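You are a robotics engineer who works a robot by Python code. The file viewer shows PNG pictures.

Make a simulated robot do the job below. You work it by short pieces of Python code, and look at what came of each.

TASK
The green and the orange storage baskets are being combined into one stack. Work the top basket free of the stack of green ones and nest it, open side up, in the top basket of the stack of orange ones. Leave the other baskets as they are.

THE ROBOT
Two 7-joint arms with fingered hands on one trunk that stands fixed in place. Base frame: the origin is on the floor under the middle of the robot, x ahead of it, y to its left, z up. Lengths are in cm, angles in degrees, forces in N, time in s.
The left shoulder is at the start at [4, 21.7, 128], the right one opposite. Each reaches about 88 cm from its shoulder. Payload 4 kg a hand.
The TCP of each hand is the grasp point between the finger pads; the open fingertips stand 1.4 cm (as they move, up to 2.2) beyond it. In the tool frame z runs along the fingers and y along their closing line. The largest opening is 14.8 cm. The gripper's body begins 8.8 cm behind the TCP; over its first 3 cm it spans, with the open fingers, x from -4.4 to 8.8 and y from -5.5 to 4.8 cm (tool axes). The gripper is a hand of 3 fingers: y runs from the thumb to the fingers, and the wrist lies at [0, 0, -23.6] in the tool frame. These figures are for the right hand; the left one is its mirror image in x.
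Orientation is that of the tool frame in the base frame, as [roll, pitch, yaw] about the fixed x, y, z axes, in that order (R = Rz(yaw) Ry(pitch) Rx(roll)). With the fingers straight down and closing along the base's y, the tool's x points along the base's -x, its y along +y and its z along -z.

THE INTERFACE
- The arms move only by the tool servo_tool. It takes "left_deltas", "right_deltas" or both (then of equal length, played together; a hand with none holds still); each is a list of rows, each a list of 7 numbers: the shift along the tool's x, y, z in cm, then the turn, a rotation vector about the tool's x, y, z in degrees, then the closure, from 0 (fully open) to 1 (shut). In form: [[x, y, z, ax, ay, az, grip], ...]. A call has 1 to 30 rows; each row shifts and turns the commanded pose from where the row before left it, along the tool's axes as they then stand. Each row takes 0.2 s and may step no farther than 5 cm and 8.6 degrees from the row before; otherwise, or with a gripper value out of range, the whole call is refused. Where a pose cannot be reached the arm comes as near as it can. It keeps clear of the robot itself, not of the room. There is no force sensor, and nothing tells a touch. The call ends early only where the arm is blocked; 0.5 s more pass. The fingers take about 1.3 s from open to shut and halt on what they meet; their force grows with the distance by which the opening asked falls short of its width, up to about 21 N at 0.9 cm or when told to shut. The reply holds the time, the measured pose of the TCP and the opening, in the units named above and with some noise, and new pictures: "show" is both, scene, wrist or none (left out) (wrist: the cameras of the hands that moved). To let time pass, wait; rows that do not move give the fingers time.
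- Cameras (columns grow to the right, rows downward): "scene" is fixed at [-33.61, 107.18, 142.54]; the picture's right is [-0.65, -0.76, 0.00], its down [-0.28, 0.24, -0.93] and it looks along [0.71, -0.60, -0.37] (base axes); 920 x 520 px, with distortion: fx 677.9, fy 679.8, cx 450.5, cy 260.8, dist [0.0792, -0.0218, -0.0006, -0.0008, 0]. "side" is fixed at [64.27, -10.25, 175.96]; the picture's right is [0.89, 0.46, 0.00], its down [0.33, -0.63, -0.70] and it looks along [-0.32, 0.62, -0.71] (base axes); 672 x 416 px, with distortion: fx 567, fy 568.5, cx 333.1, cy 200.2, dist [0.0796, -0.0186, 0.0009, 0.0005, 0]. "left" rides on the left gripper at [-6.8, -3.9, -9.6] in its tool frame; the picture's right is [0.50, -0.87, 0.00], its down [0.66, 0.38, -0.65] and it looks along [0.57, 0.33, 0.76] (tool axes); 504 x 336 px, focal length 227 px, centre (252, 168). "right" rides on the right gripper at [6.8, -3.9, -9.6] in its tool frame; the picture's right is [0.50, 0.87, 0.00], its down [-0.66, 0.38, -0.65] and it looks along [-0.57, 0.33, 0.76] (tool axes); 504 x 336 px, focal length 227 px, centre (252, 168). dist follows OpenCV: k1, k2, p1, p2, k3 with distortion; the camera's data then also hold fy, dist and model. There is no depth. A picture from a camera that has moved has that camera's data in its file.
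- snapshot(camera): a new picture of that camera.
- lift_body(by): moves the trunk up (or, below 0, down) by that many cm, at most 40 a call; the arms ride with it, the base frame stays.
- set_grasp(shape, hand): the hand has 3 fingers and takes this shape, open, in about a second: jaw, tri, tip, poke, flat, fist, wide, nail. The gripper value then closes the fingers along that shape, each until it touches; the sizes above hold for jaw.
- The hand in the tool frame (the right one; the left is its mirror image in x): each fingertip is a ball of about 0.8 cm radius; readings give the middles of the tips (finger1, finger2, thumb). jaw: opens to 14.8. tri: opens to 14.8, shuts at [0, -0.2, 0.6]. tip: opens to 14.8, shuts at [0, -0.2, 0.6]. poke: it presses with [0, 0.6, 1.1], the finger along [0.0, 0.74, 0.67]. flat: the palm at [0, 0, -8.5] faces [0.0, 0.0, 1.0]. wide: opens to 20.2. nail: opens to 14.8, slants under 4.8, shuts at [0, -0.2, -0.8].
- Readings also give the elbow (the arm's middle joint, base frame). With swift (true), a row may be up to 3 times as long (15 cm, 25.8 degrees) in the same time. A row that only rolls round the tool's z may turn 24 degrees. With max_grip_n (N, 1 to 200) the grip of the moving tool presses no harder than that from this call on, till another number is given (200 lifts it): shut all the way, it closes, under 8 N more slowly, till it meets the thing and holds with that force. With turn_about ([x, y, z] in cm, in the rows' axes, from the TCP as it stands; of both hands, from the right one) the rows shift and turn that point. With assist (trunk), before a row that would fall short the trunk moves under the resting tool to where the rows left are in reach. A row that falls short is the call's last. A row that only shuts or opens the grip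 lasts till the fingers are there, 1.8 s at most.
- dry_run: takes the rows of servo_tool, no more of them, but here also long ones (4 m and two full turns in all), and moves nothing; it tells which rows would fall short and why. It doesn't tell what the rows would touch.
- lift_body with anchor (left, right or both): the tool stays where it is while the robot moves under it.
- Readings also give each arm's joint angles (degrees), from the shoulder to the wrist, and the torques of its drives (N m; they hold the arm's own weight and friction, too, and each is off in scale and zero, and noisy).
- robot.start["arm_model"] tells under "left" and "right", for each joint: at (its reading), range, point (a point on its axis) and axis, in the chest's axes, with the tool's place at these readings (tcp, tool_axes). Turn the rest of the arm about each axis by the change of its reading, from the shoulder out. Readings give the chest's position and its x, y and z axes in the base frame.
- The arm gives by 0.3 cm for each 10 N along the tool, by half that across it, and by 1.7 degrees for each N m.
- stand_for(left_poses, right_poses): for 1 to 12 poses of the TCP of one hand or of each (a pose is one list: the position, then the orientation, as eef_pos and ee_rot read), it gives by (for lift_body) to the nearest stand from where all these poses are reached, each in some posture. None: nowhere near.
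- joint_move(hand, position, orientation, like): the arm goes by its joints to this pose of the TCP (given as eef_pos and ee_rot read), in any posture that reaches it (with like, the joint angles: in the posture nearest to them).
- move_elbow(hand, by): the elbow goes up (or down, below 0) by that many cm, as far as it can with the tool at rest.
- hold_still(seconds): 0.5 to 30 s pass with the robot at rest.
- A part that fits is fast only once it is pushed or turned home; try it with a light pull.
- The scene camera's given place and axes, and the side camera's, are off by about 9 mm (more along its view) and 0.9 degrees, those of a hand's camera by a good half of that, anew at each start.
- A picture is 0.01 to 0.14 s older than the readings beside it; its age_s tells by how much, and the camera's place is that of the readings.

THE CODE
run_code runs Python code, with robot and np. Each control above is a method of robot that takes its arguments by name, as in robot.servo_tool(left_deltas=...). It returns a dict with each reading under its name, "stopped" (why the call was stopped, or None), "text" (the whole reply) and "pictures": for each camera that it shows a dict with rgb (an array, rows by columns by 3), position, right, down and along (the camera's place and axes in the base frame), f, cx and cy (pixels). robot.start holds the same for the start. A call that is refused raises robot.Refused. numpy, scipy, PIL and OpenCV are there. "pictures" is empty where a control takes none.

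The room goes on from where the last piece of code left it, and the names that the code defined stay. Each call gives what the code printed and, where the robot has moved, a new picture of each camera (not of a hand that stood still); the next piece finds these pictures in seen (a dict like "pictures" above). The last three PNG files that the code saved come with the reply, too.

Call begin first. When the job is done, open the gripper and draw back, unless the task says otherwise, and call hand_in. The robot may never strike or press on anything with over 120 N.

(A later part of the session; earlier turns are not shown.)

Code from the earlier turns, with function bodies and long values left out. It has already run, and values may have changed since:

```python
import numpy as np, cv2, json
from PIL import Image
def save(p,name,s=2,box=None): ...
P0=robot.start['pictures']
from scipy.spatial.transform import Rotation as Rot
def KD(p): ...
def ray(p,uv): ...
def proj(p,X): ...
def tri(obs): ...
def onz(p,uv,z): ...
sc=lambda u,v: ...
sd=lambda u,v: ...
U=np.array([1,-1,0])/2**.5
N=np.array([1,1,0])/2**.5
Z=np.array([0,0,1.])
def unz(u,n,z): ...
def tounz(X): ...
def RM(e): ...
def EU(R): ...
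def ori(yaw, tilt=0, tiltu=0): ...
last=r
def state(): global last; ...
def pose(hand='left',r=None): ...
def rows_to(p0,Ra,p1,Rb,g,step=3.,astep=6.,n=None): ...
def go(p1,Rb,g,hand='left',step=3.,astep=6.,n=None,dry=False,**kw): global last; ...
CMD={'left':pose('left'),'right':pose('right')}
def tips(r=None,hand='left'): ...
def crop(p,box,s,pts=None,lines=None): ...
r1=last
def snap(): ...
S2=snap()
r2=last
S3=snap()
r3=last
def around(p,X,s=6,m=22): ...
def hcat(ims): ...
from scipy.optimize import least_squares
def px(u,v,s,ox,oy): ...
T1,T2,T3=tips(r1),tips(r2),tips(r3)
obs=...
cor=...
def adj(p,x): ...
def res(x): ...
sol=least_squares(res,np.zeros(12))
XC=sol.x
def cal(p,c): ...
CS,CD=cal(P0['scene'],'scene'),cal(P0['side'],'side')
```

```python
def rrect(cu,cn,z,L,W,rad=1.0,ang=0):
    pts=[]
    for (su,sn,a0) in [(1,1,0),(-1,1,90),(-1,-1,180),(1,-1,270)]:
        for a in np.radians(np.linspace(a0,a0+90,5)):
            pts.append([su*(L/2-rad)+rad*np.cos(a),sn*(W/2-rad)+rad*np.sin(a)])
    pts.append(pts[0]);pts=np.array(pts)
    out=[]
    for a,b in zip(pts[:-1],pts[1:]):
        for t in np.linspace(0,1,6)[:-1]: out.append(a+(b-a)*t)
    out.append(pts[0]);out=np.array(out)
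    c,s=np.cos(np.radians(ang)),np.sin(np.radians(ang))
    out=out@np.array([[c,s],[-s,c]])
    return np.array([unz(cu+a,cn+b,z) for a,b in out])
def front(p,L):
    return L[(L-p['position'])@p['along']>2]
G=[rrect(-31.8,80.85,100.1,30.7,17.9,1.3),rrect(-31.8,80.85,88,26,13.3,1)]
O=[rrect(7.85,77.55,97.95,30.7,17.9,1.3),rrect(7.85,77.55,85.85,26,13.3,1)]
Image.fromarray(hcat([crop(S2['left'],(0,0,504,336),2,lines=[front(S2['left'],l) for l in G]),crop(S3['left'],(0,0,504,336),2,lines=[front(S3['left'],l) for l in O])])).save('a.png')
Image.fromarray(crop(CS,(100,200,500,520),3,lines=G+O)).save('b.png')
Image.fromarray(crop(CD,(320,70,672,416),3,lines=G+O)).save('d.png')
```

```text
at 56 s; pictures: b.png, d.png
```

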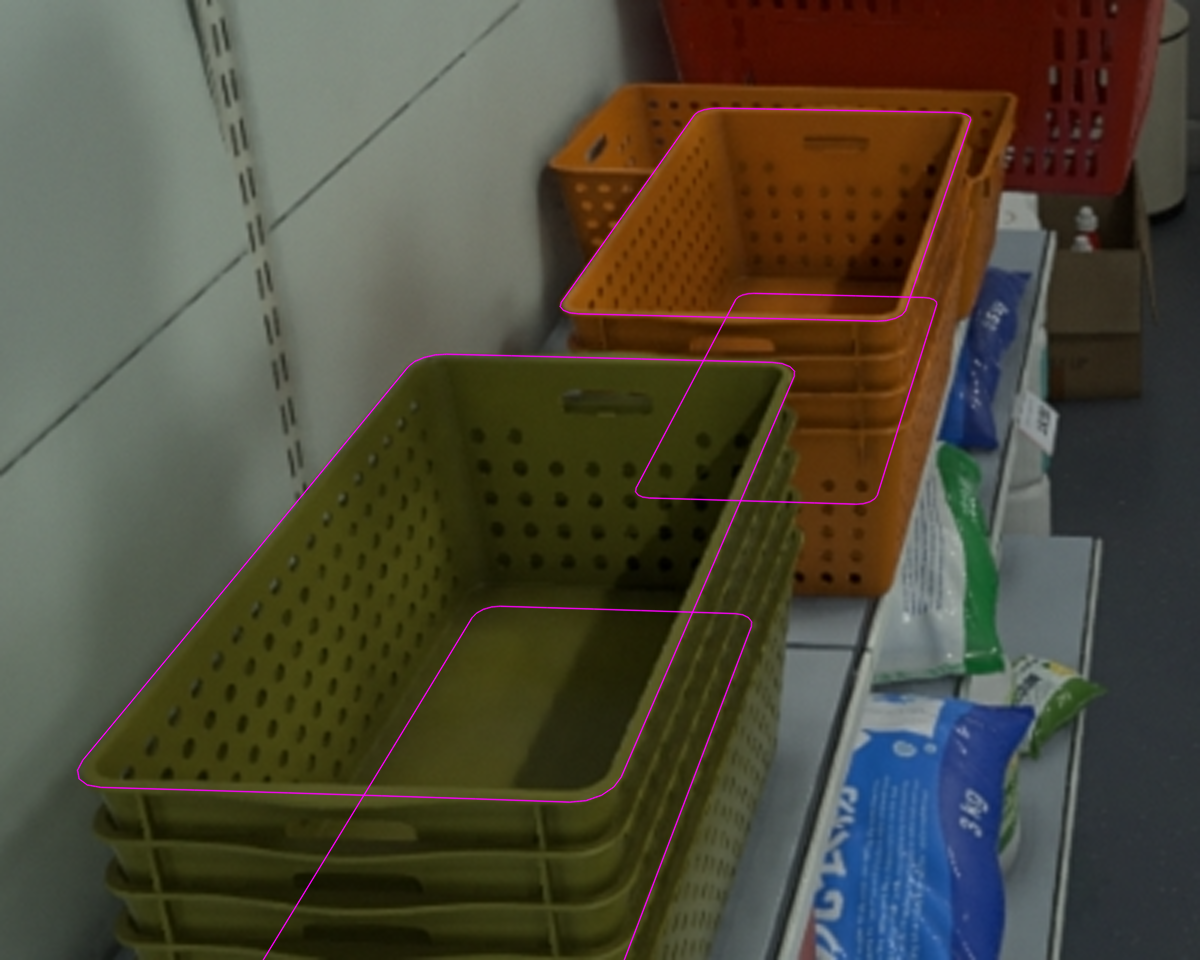

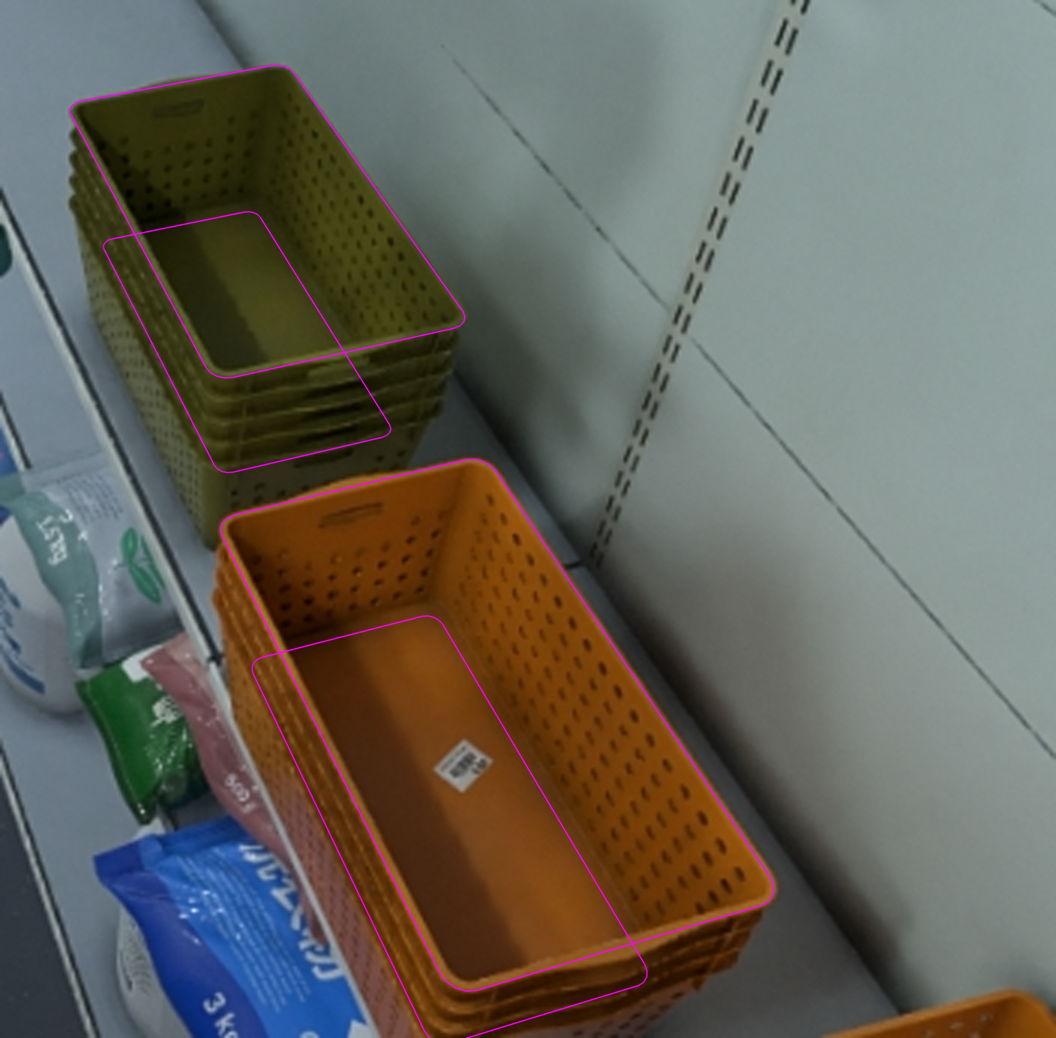

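```python
G=[rrect(-31.75,80.85,100.1,30.5,17.7,1.3),rrect(-31.75,80.85,89.2,27,14,0.8)]
O=[rrect(7.85,77.55,97.95,30.5,17.7,1.3),rrect(7.85,77.55,87.05,27,14,0.8)]
Image.fromarray(np.vstack([crop(S2['left'],(0,0,504,336),2,lines=[front(S2['left'],l) for l in G]),crop(S3['left'],(0,0,504,336),2,lines=[front(S3['left'],l) for l in O])])).save('a.png')
Image.fromarray(crop(CS,(100,200,500,520),3,lines=G+O)).save('b.png')
Image.fromarray(crop(CD,(320,70,672,416),3,lines=G+O)).save('d.png')
```

```text
at 56 s; pictures: a.png, b.png, d.png
```

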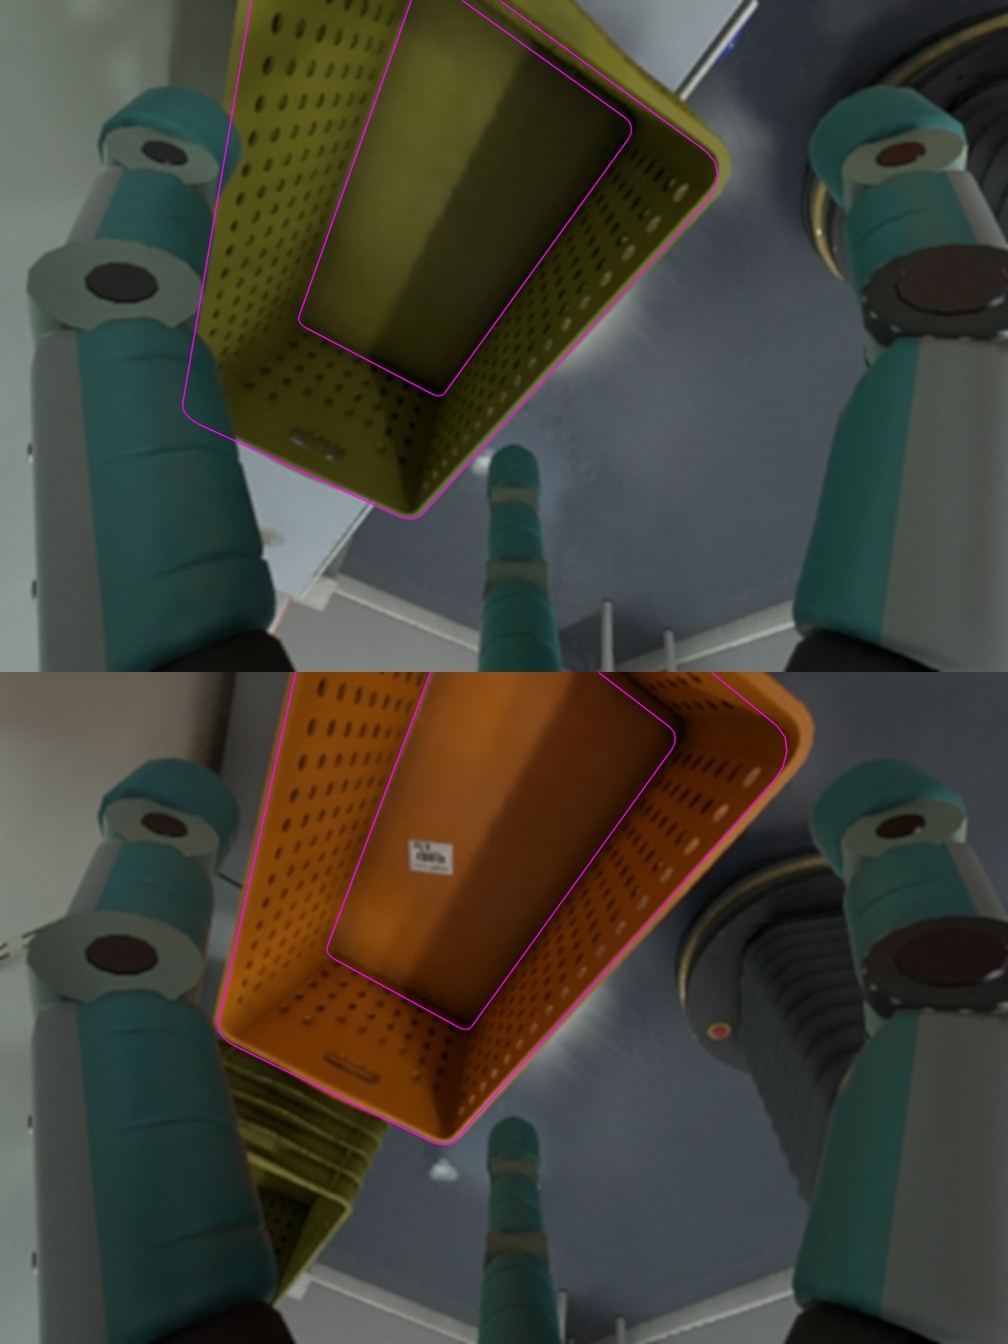

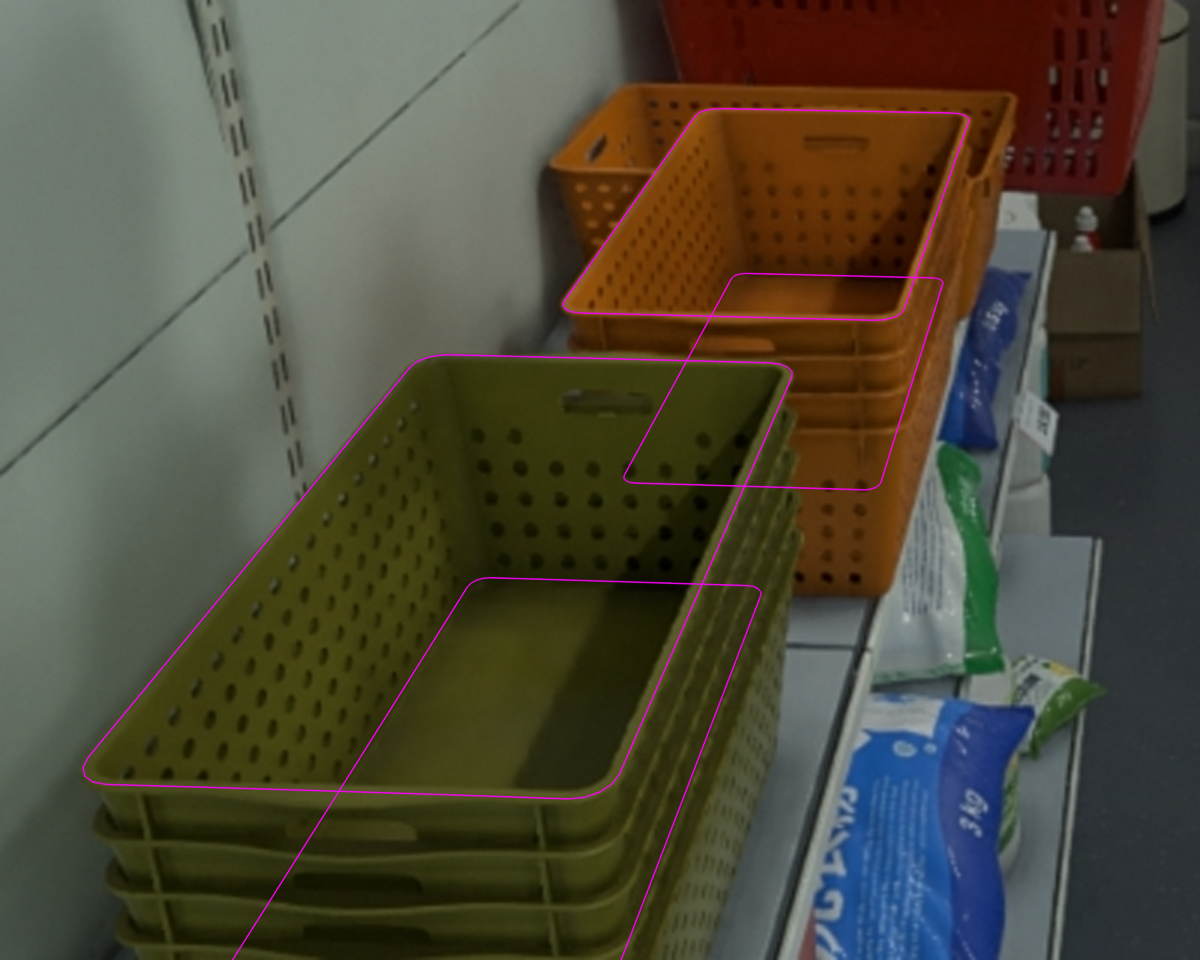

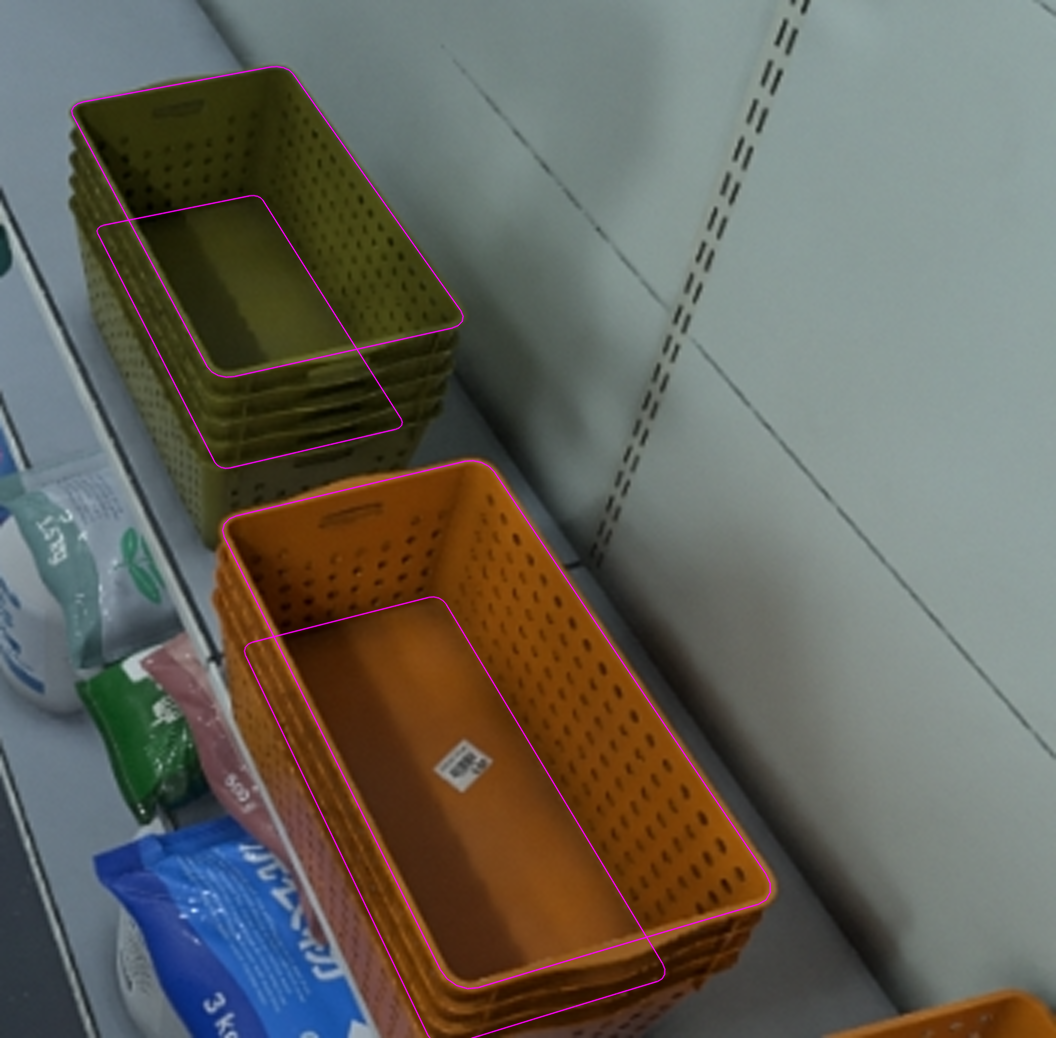

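```python
print('wall',tounz(tri([(CS,sc(258,240)),(CD,sd(678,318))])[0]))
last=robot.set_grasp(shape='wide',hand='left')
p,R=CMD['left']
last=robot.servo_tool(left_deltas=[[0,0,0,0,0,0,0.45]])
go(unz(-31.75,78.75,107),ori(15,10),0.45)
state()
print(last['left_fingertips'],tounz(tips()))
go(unz(-31.75,78.75,95),ori(15,10),0.45,dry=True)
print(last['text'])
```

```text
wall [-10.32  99.9  103.06]
left unz [-31.79  78.91 107.17] err 0.24 cm 0.2 deg gap 11.15 tq [5.13, 19.16, 4.22, -0.65, -0.07, -0.19, 0.18]
[[-5.51, 3.24, 0.6], [5.48, 3.13, 0.61], [-0.04, -6.29, 0.61]] [[-31.84  85.28 107.69]
 [-37.26  75.87 105.99]
 [-26.34  75.92 106.03]]
every row is in reach
left fingertips at the last pose, as now bent (base frame): [[37.8, 82.8, 95.7], [27.4, 79.9, 94.0], [35.1, 72.3, 94.0]]
time: 64.8
left_eef_pos: [33.29, 78.27, 107.16]
left_ee_rot: [175.1, 8.8, -165.5]
left_finger_gap: 11.15
left_shape: wide
left_fingertips: [[-5.51, 3.24, 0.6], [5.48, 3.13, 0.61], [-0.04, -6.29, 0.61]]
left_joint angles: [-11.6, 98.0, 1.0, 57.6, -106.3, 89.5, -133.1]
left_joint torques: [5.15, 20.0, 4.36, -0.59, -0.01, -0.25, 0.24]
left_elbow: [8.1, 57.84, 132.61]
right_eef_pos: [31.38, 3.4, 129.38]
right_ee_rot: [-179.9, -0.1, -179.9]
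right_finger_gap: 14.8
right_shape: jaw
right_fingertips: [[7.14, 4.1, 0.6], [-7.06, 4.12, 0.61], [-0.03, -8.17, 0.64]]
right_joint angles: [116.8, 6.9, -70.3, 105.6, -103.6, 128.6, 151.0]
right_joint torques: [19.66, 0.98, 4.35, -0.61, 0.08, 0.06, -0.07]
right_elbow: [36.2, -23.33, 145.67]
trunk travel left (down, up): [-45.0, 5.6]
chest position: [0.37, 0.35, 127.82]
chest axes: [[1.0, 0.0, -0.0033], [0.0, 1.0, -0.0029], [0.0033, 0.0029, 1.0]]
at 65 s; pictures: scene, left, side
```

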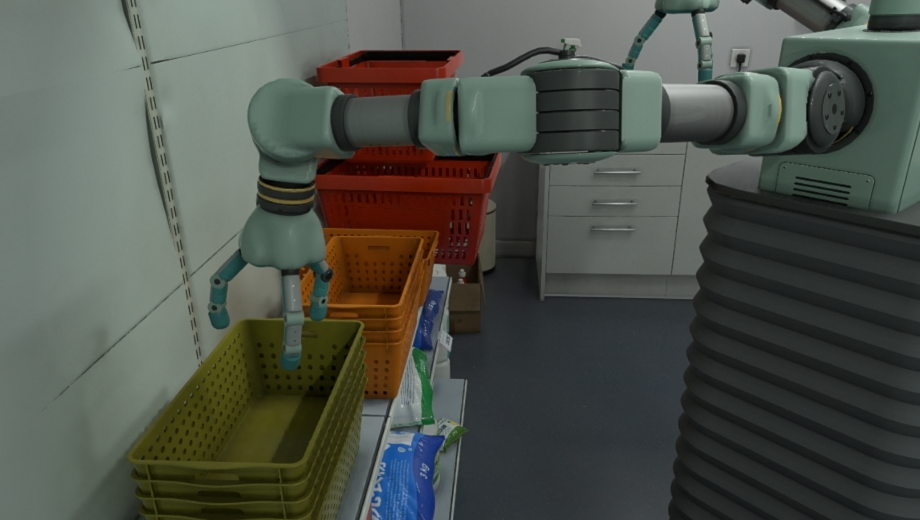

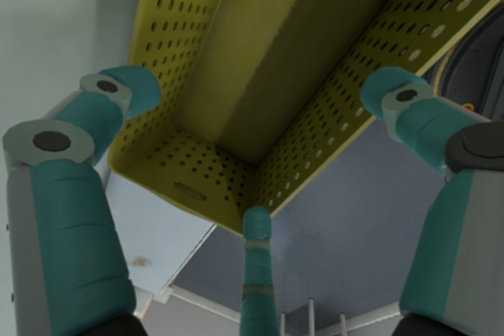

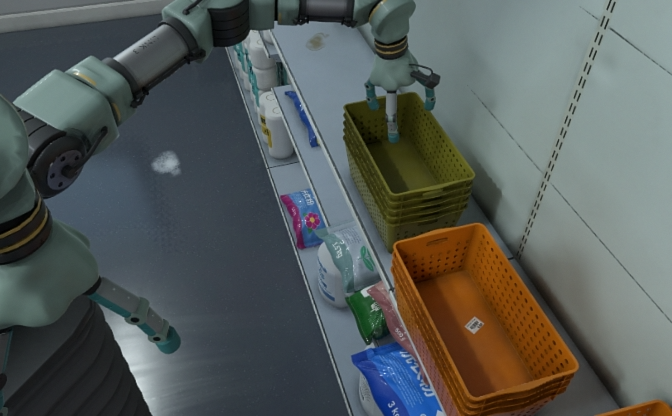

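```python
def grip(g,hand='left',n=1,**kw):
    global last
    last=robot.servo_tool(**{hand+'_deltas':[[0,0,0,0,0,0,g]]*n},**kw)
    t=np.array(last[hand+'_fingertips'])
    print('g',g,'gap',last[hand+'_finger_gap'],'r',np.hypot(t[:,0],t[:,1]),'z',t[:,2],'tcp',tounz(last[hand+'_eef_pos']),last['stopped'])
go(unz(-31.75,78.6,95),ori(15,10),0.45,step=1.5)
grip(0.3);grip(0.22,n=3)
state(); print(tounz(tips()))
S4=snap()
Image.fromarray(crop(cal(S4['scene'],'scene'),(100,230,420,520),3,tips())).save('a.png')
Image.fromarray(crop(cal(S4['side'],'side'),(320,50,500,260),4,tips())).save('b.png')
```

```text
left unz [-31.9   79.    95.09] err 0.44 cm 0.2 deg gap 11.15 tq [5.5, 12.5, 3.47, -2.72, 0.14, -0.4, 0.18]
g 0.3 gap 14.05 r [7.8  7.84 7.88] z [0.5  0.62 0.62] tcp [-31.82  79.01  95.18] None
g 0.22 gap 15.67 r [8.68 8.67 8.72] z [0.3  0.22 0.28] tcp [-31.81  79.02  95.2 ] None
[[-31.71  87.62  96.42]
 [-39.35  74.85  94.21]
 [-24.27  74.75  94.19]]
at 71 s; pictures: scene, left, side, a.png, b.png
```

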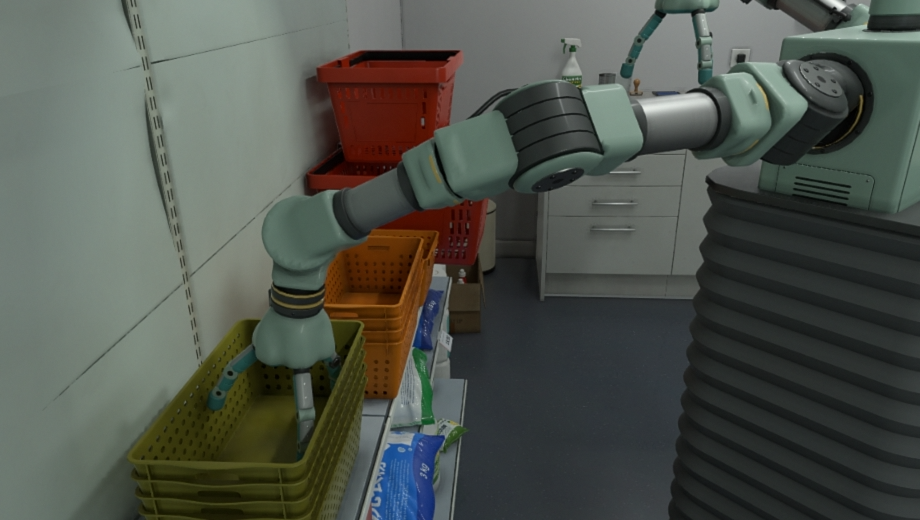

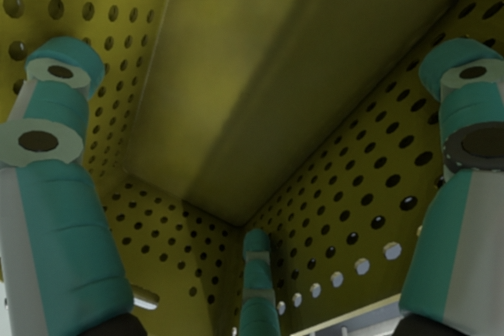

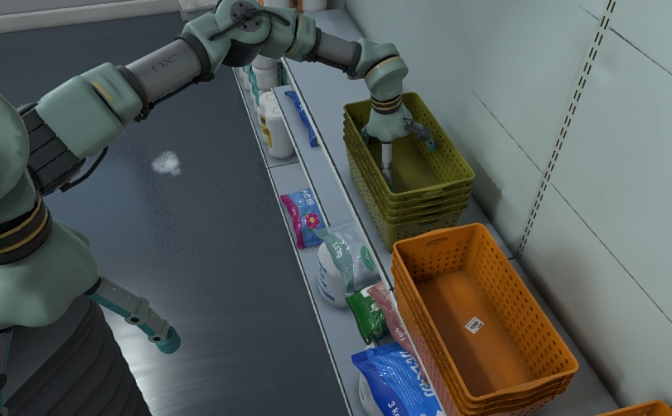

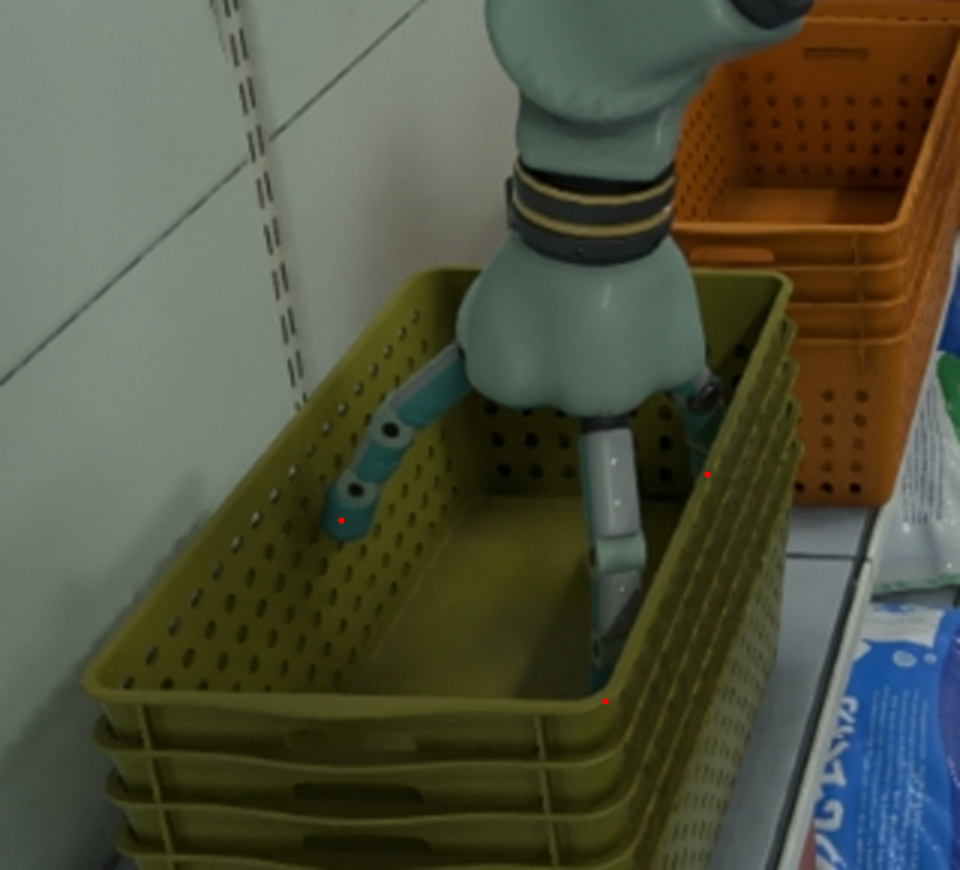

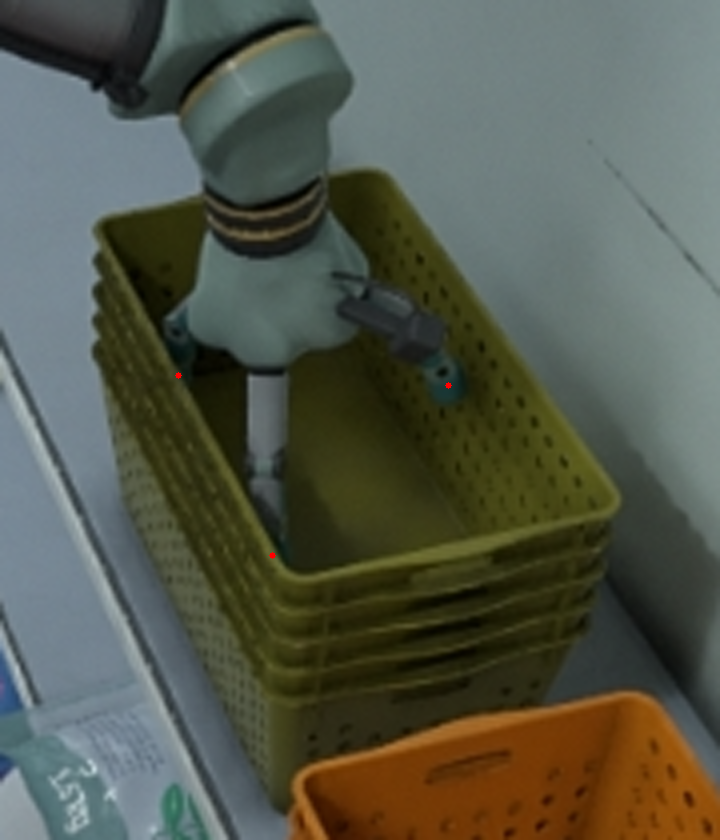

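```python
go(unz(-31.7,78.3,95),ori(15,10),0.22)
for g in [0.17,0.13,0.09,0.05,0.0]:
    grip(g,n=3); print(tounz(tips()), last['left_joint torques'])
```

```text
left unz [-31.61  78.62  95.11] err 0.35 cm 0.2 deg gap 15.67 tq [6.09, 12.37, 3.15, -1.77, -0.09, -0.18, 0.3]
g 0.17 gap 16.68 r [9.17 9.15 9.24] z [ 0.03  0.06 -0.01] tcp [-31.58  78.63  95.12] None
[[-31.66  87.66  96.69]
 [-39.53  74.18  94.24]
 [-23.59  74.05  94.35]] [5.64, 13.17, 3.35, -2.16, -0.03, -0.31, 0.27]
g 0.13 gap 17.66 r [9.64 9.63 9.65] z [-0.39 -0.33 -0.32] tcp [-31.58  78.66  95.11] None
[[-31.53  88.08  97.18]
 [-39.93  73.88  94.57]
 [-23.24  73.81  94.6 ]] [5.15, 13.22, 2.95, -1.98, 0.04, -0.13, 0.23]
g 0.09 gap 18.39 r [ 9.7  10.03 10.02] z [-0.35 -0.66 -0.63] tcp [-31.61  78.58  95.13] None
[[-31.52  88.07  97.17]
 [-40.35  73.61  94.89]
 [-22.97  73.48  94.9 ]] [5.1, 12.67, 3.1, -2.27, -0.03, 0.03, 0.15]
g 0.05 gap 18.33 r [ 9.31 10.35 10.33] z [ 0.25 -0.6  -0.95] tcp [-31.63  78.84  95.23] None
[[-31.64  88.01  96.81]
 [-40.63  73.71  94.81]
 [-22.69  73.57  95.15]] [4.03, 10.81, 2.02, -0.66, 0.33, 0.77, 0.26]
g 0.0 gap 18.74 r [ 9.12 10.59 10.81] z [ 0.31 -0.81 -1.39] tcp [-31.57  79.12  95.43] None
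[[-31.5   88.11  97.01]
 [-40.72  73.75  95.09]
 [-22.24  73.5   95.71]] [3.27, 10.38, 1.21, 0.01, 0.23, 1.1, 0.1]
at 88 s; pictures: scene, left, side
```

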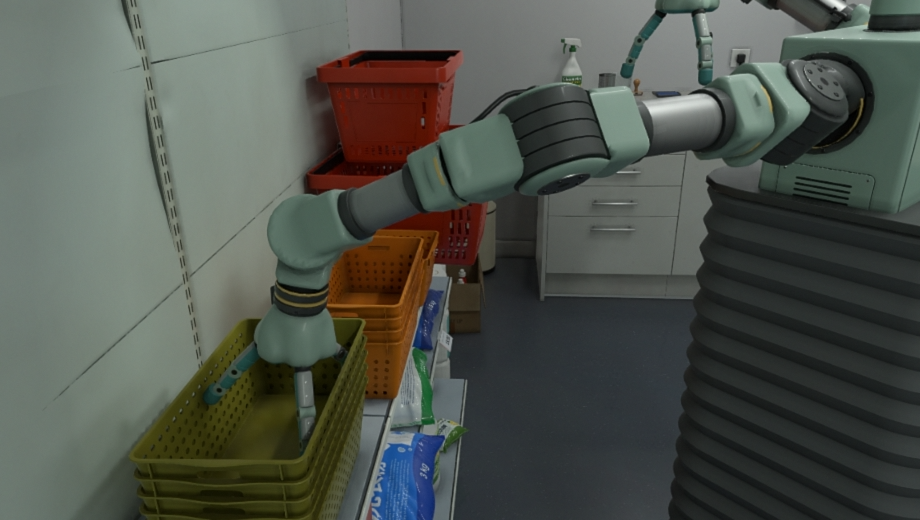

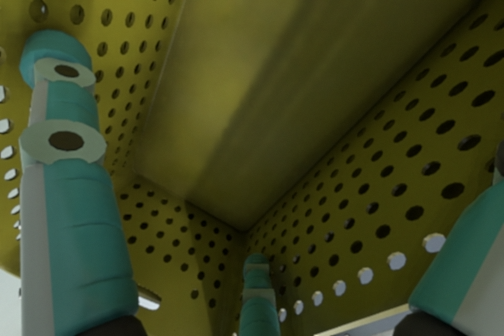

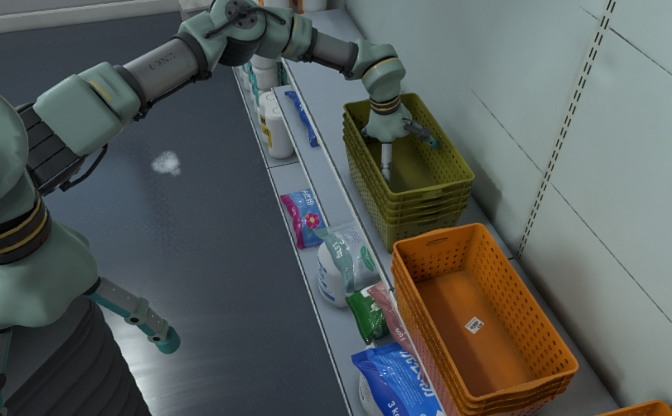

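```python
def look(name='a.png',ref=None):
    S=snap()
    a=crop(cal(S['scene'],'scene'),(100,250,420,520),3)
    b=crop(cal(S['side'],'side'),(320,60,500,263),4)
    Image.fromarray(hcat([a,b])).save(name)
    return S
def rep():
    t=np.array(last['left_fingertips']); p,R=pose()
    print('r',np.hypot(t[:,0],t[:,1]),'z',t[:,2],'rot err',np.degrees((R*CMD['left'][1].inv()).as_rotvec())@np.array([U,N,Z]).T)
go(unz(-31.7,78.9,95.2),ori(15,10),0.0,step=0.3);rep()
S5=look('a.png')
go(unz(-31.7,78.9,96.7),ori(15,10),0.0,step=0.3);rep()
S6=look('b.png')
```

```text
left unz [-31.62  79.29  95.52] err 0.51 cm 1.4 deg gap 18.84 tq [3.71, 11.62, 2.01, -1.96, -0.01, 0.32, 0.2]
r [ 9.08 10.72 10.96] z [ 0.34 -0.87 -1.35] rot err [ 1.35 -0.38 -0.06]
left unz [-31.73  79.29  96.78] err 0.40 cm 0.3 deg gap 18.85 tq [5.84, 13.67, 3.89, -2.54, 0.03, -0.12, 0.24]
r [ 9.08 10.78 10.96] z [ 0.34 -1.03 -1.41] rot err [ 0.2  -0.16 -0.12]
at 94 s; pictures: scene, left, side, a.png, b.png
```

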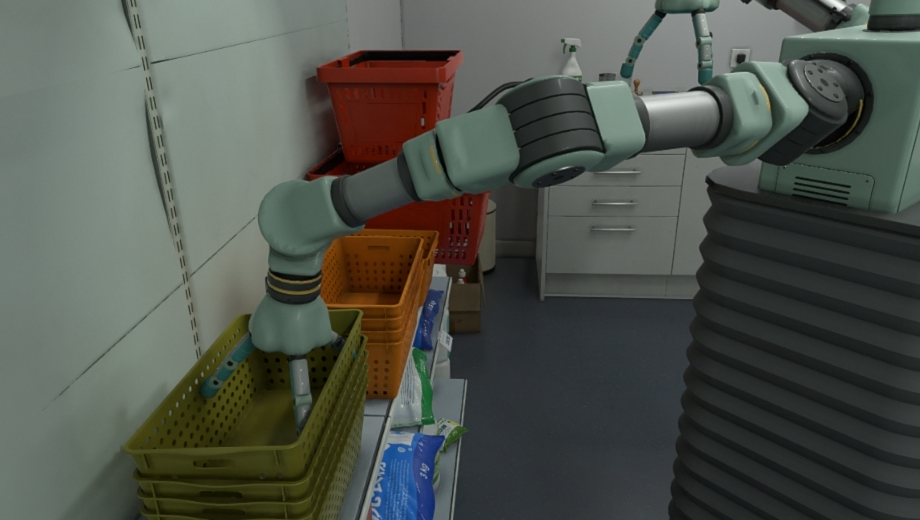

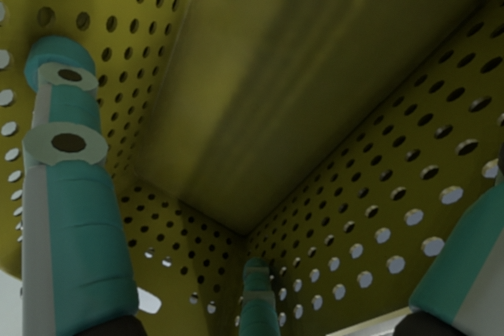

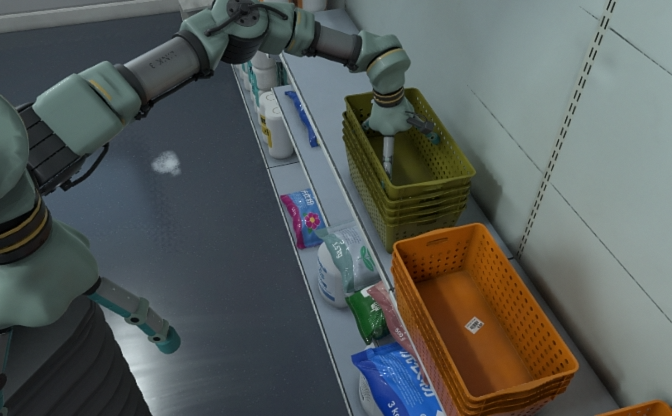

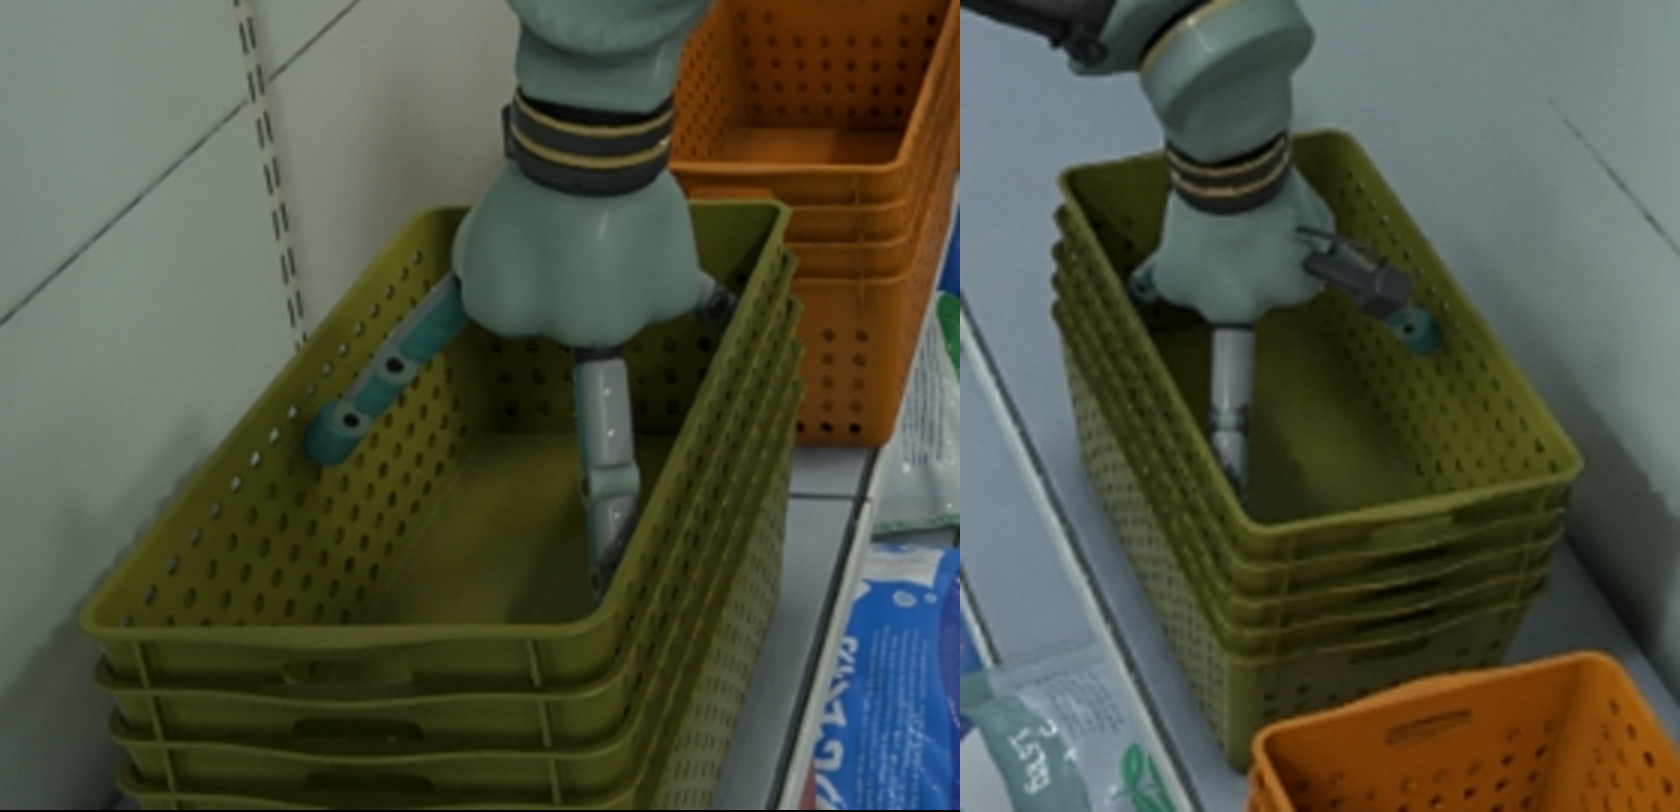

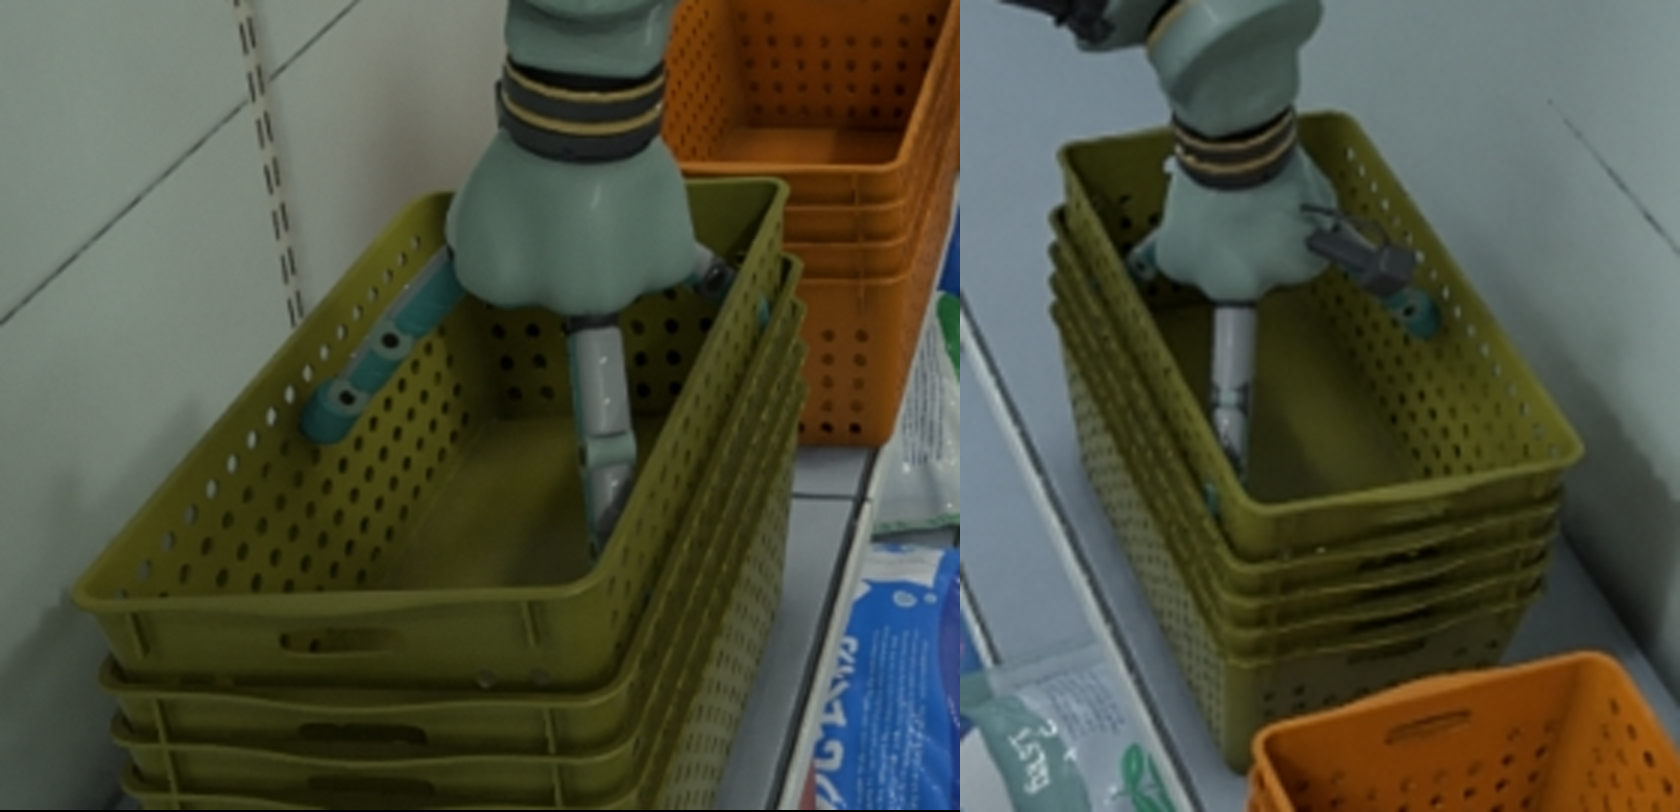

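```python
go(unz(-31.7,78.8,100.7),ori(15,10),0.0,step=0.4);rep()
S7=look('a.png')
```

```text
left unz [-31.71  79.11 100.91] err 0.38 cm 0.2 deg gap 18.84 tq [6.0, 18.04, 4.37, -1.84, -0.05, -0.22, 0.19]
r [ 9.03 10.9  10.93] z [ 0.28 -0.99 -1.4 ] rot err [ 0.11 -0.11 -0.12]
at 100 s; pictures: scene, left, side, a.png
```

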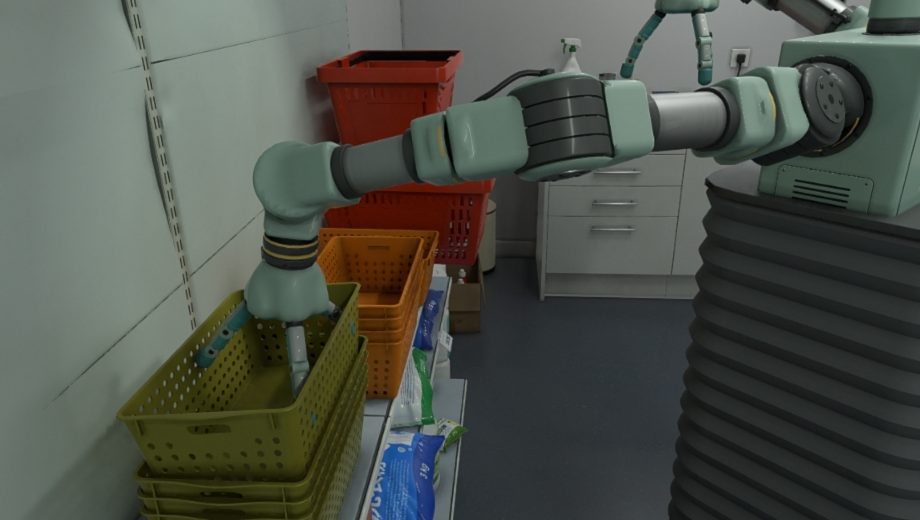

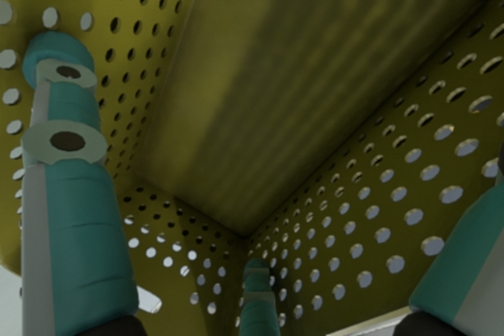

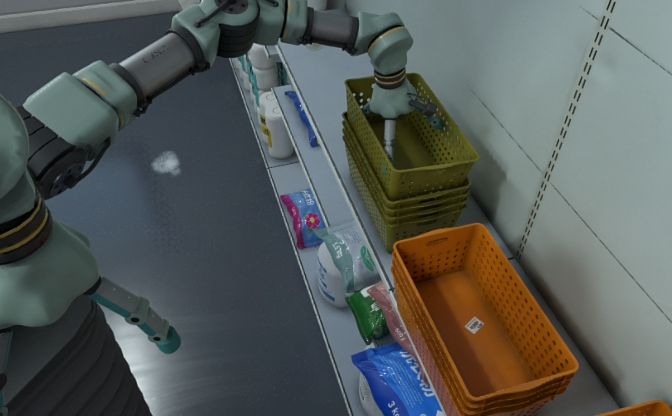

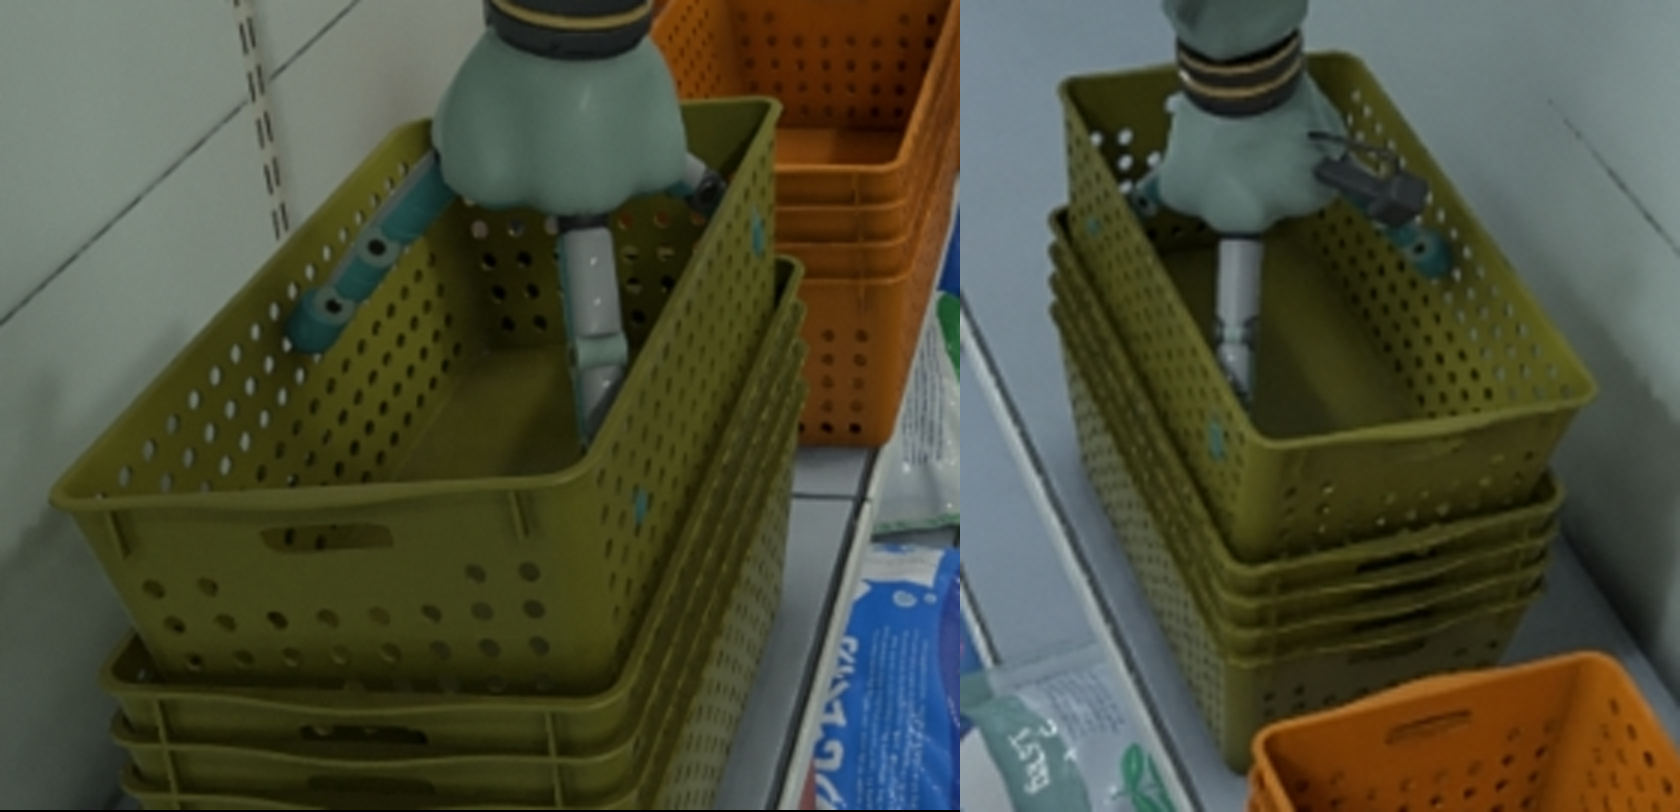

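```python
go(unz(-31.7,78.6,108),ori(15,10),0.0,step=0.6);rep()
state(); r8=last
S8=snap()
Image.fromarray(crop(cal(S8['scene'],'scene'),(80,200,400,520),4)).save('a.png')
Image.fromarray(crop(cal(S8['side'],'side'),(320,30,510,250),5)).save('b.png')
```

```text
left unz [-31.61  78.72 108.31] err 0.34 cm 0.2 deg gap 18.85 tq [5.08, 20.77, 4.56, -2.13, -0.06, -0.25, 0.22]
r [ 9.05 11.05 10.93] z [ 0.3  -1.09 -1.4 ] rot err [ 0.06 -0.19 -0.04]
at 106 s; pictures: scene, left, side, a.png, b.png
```

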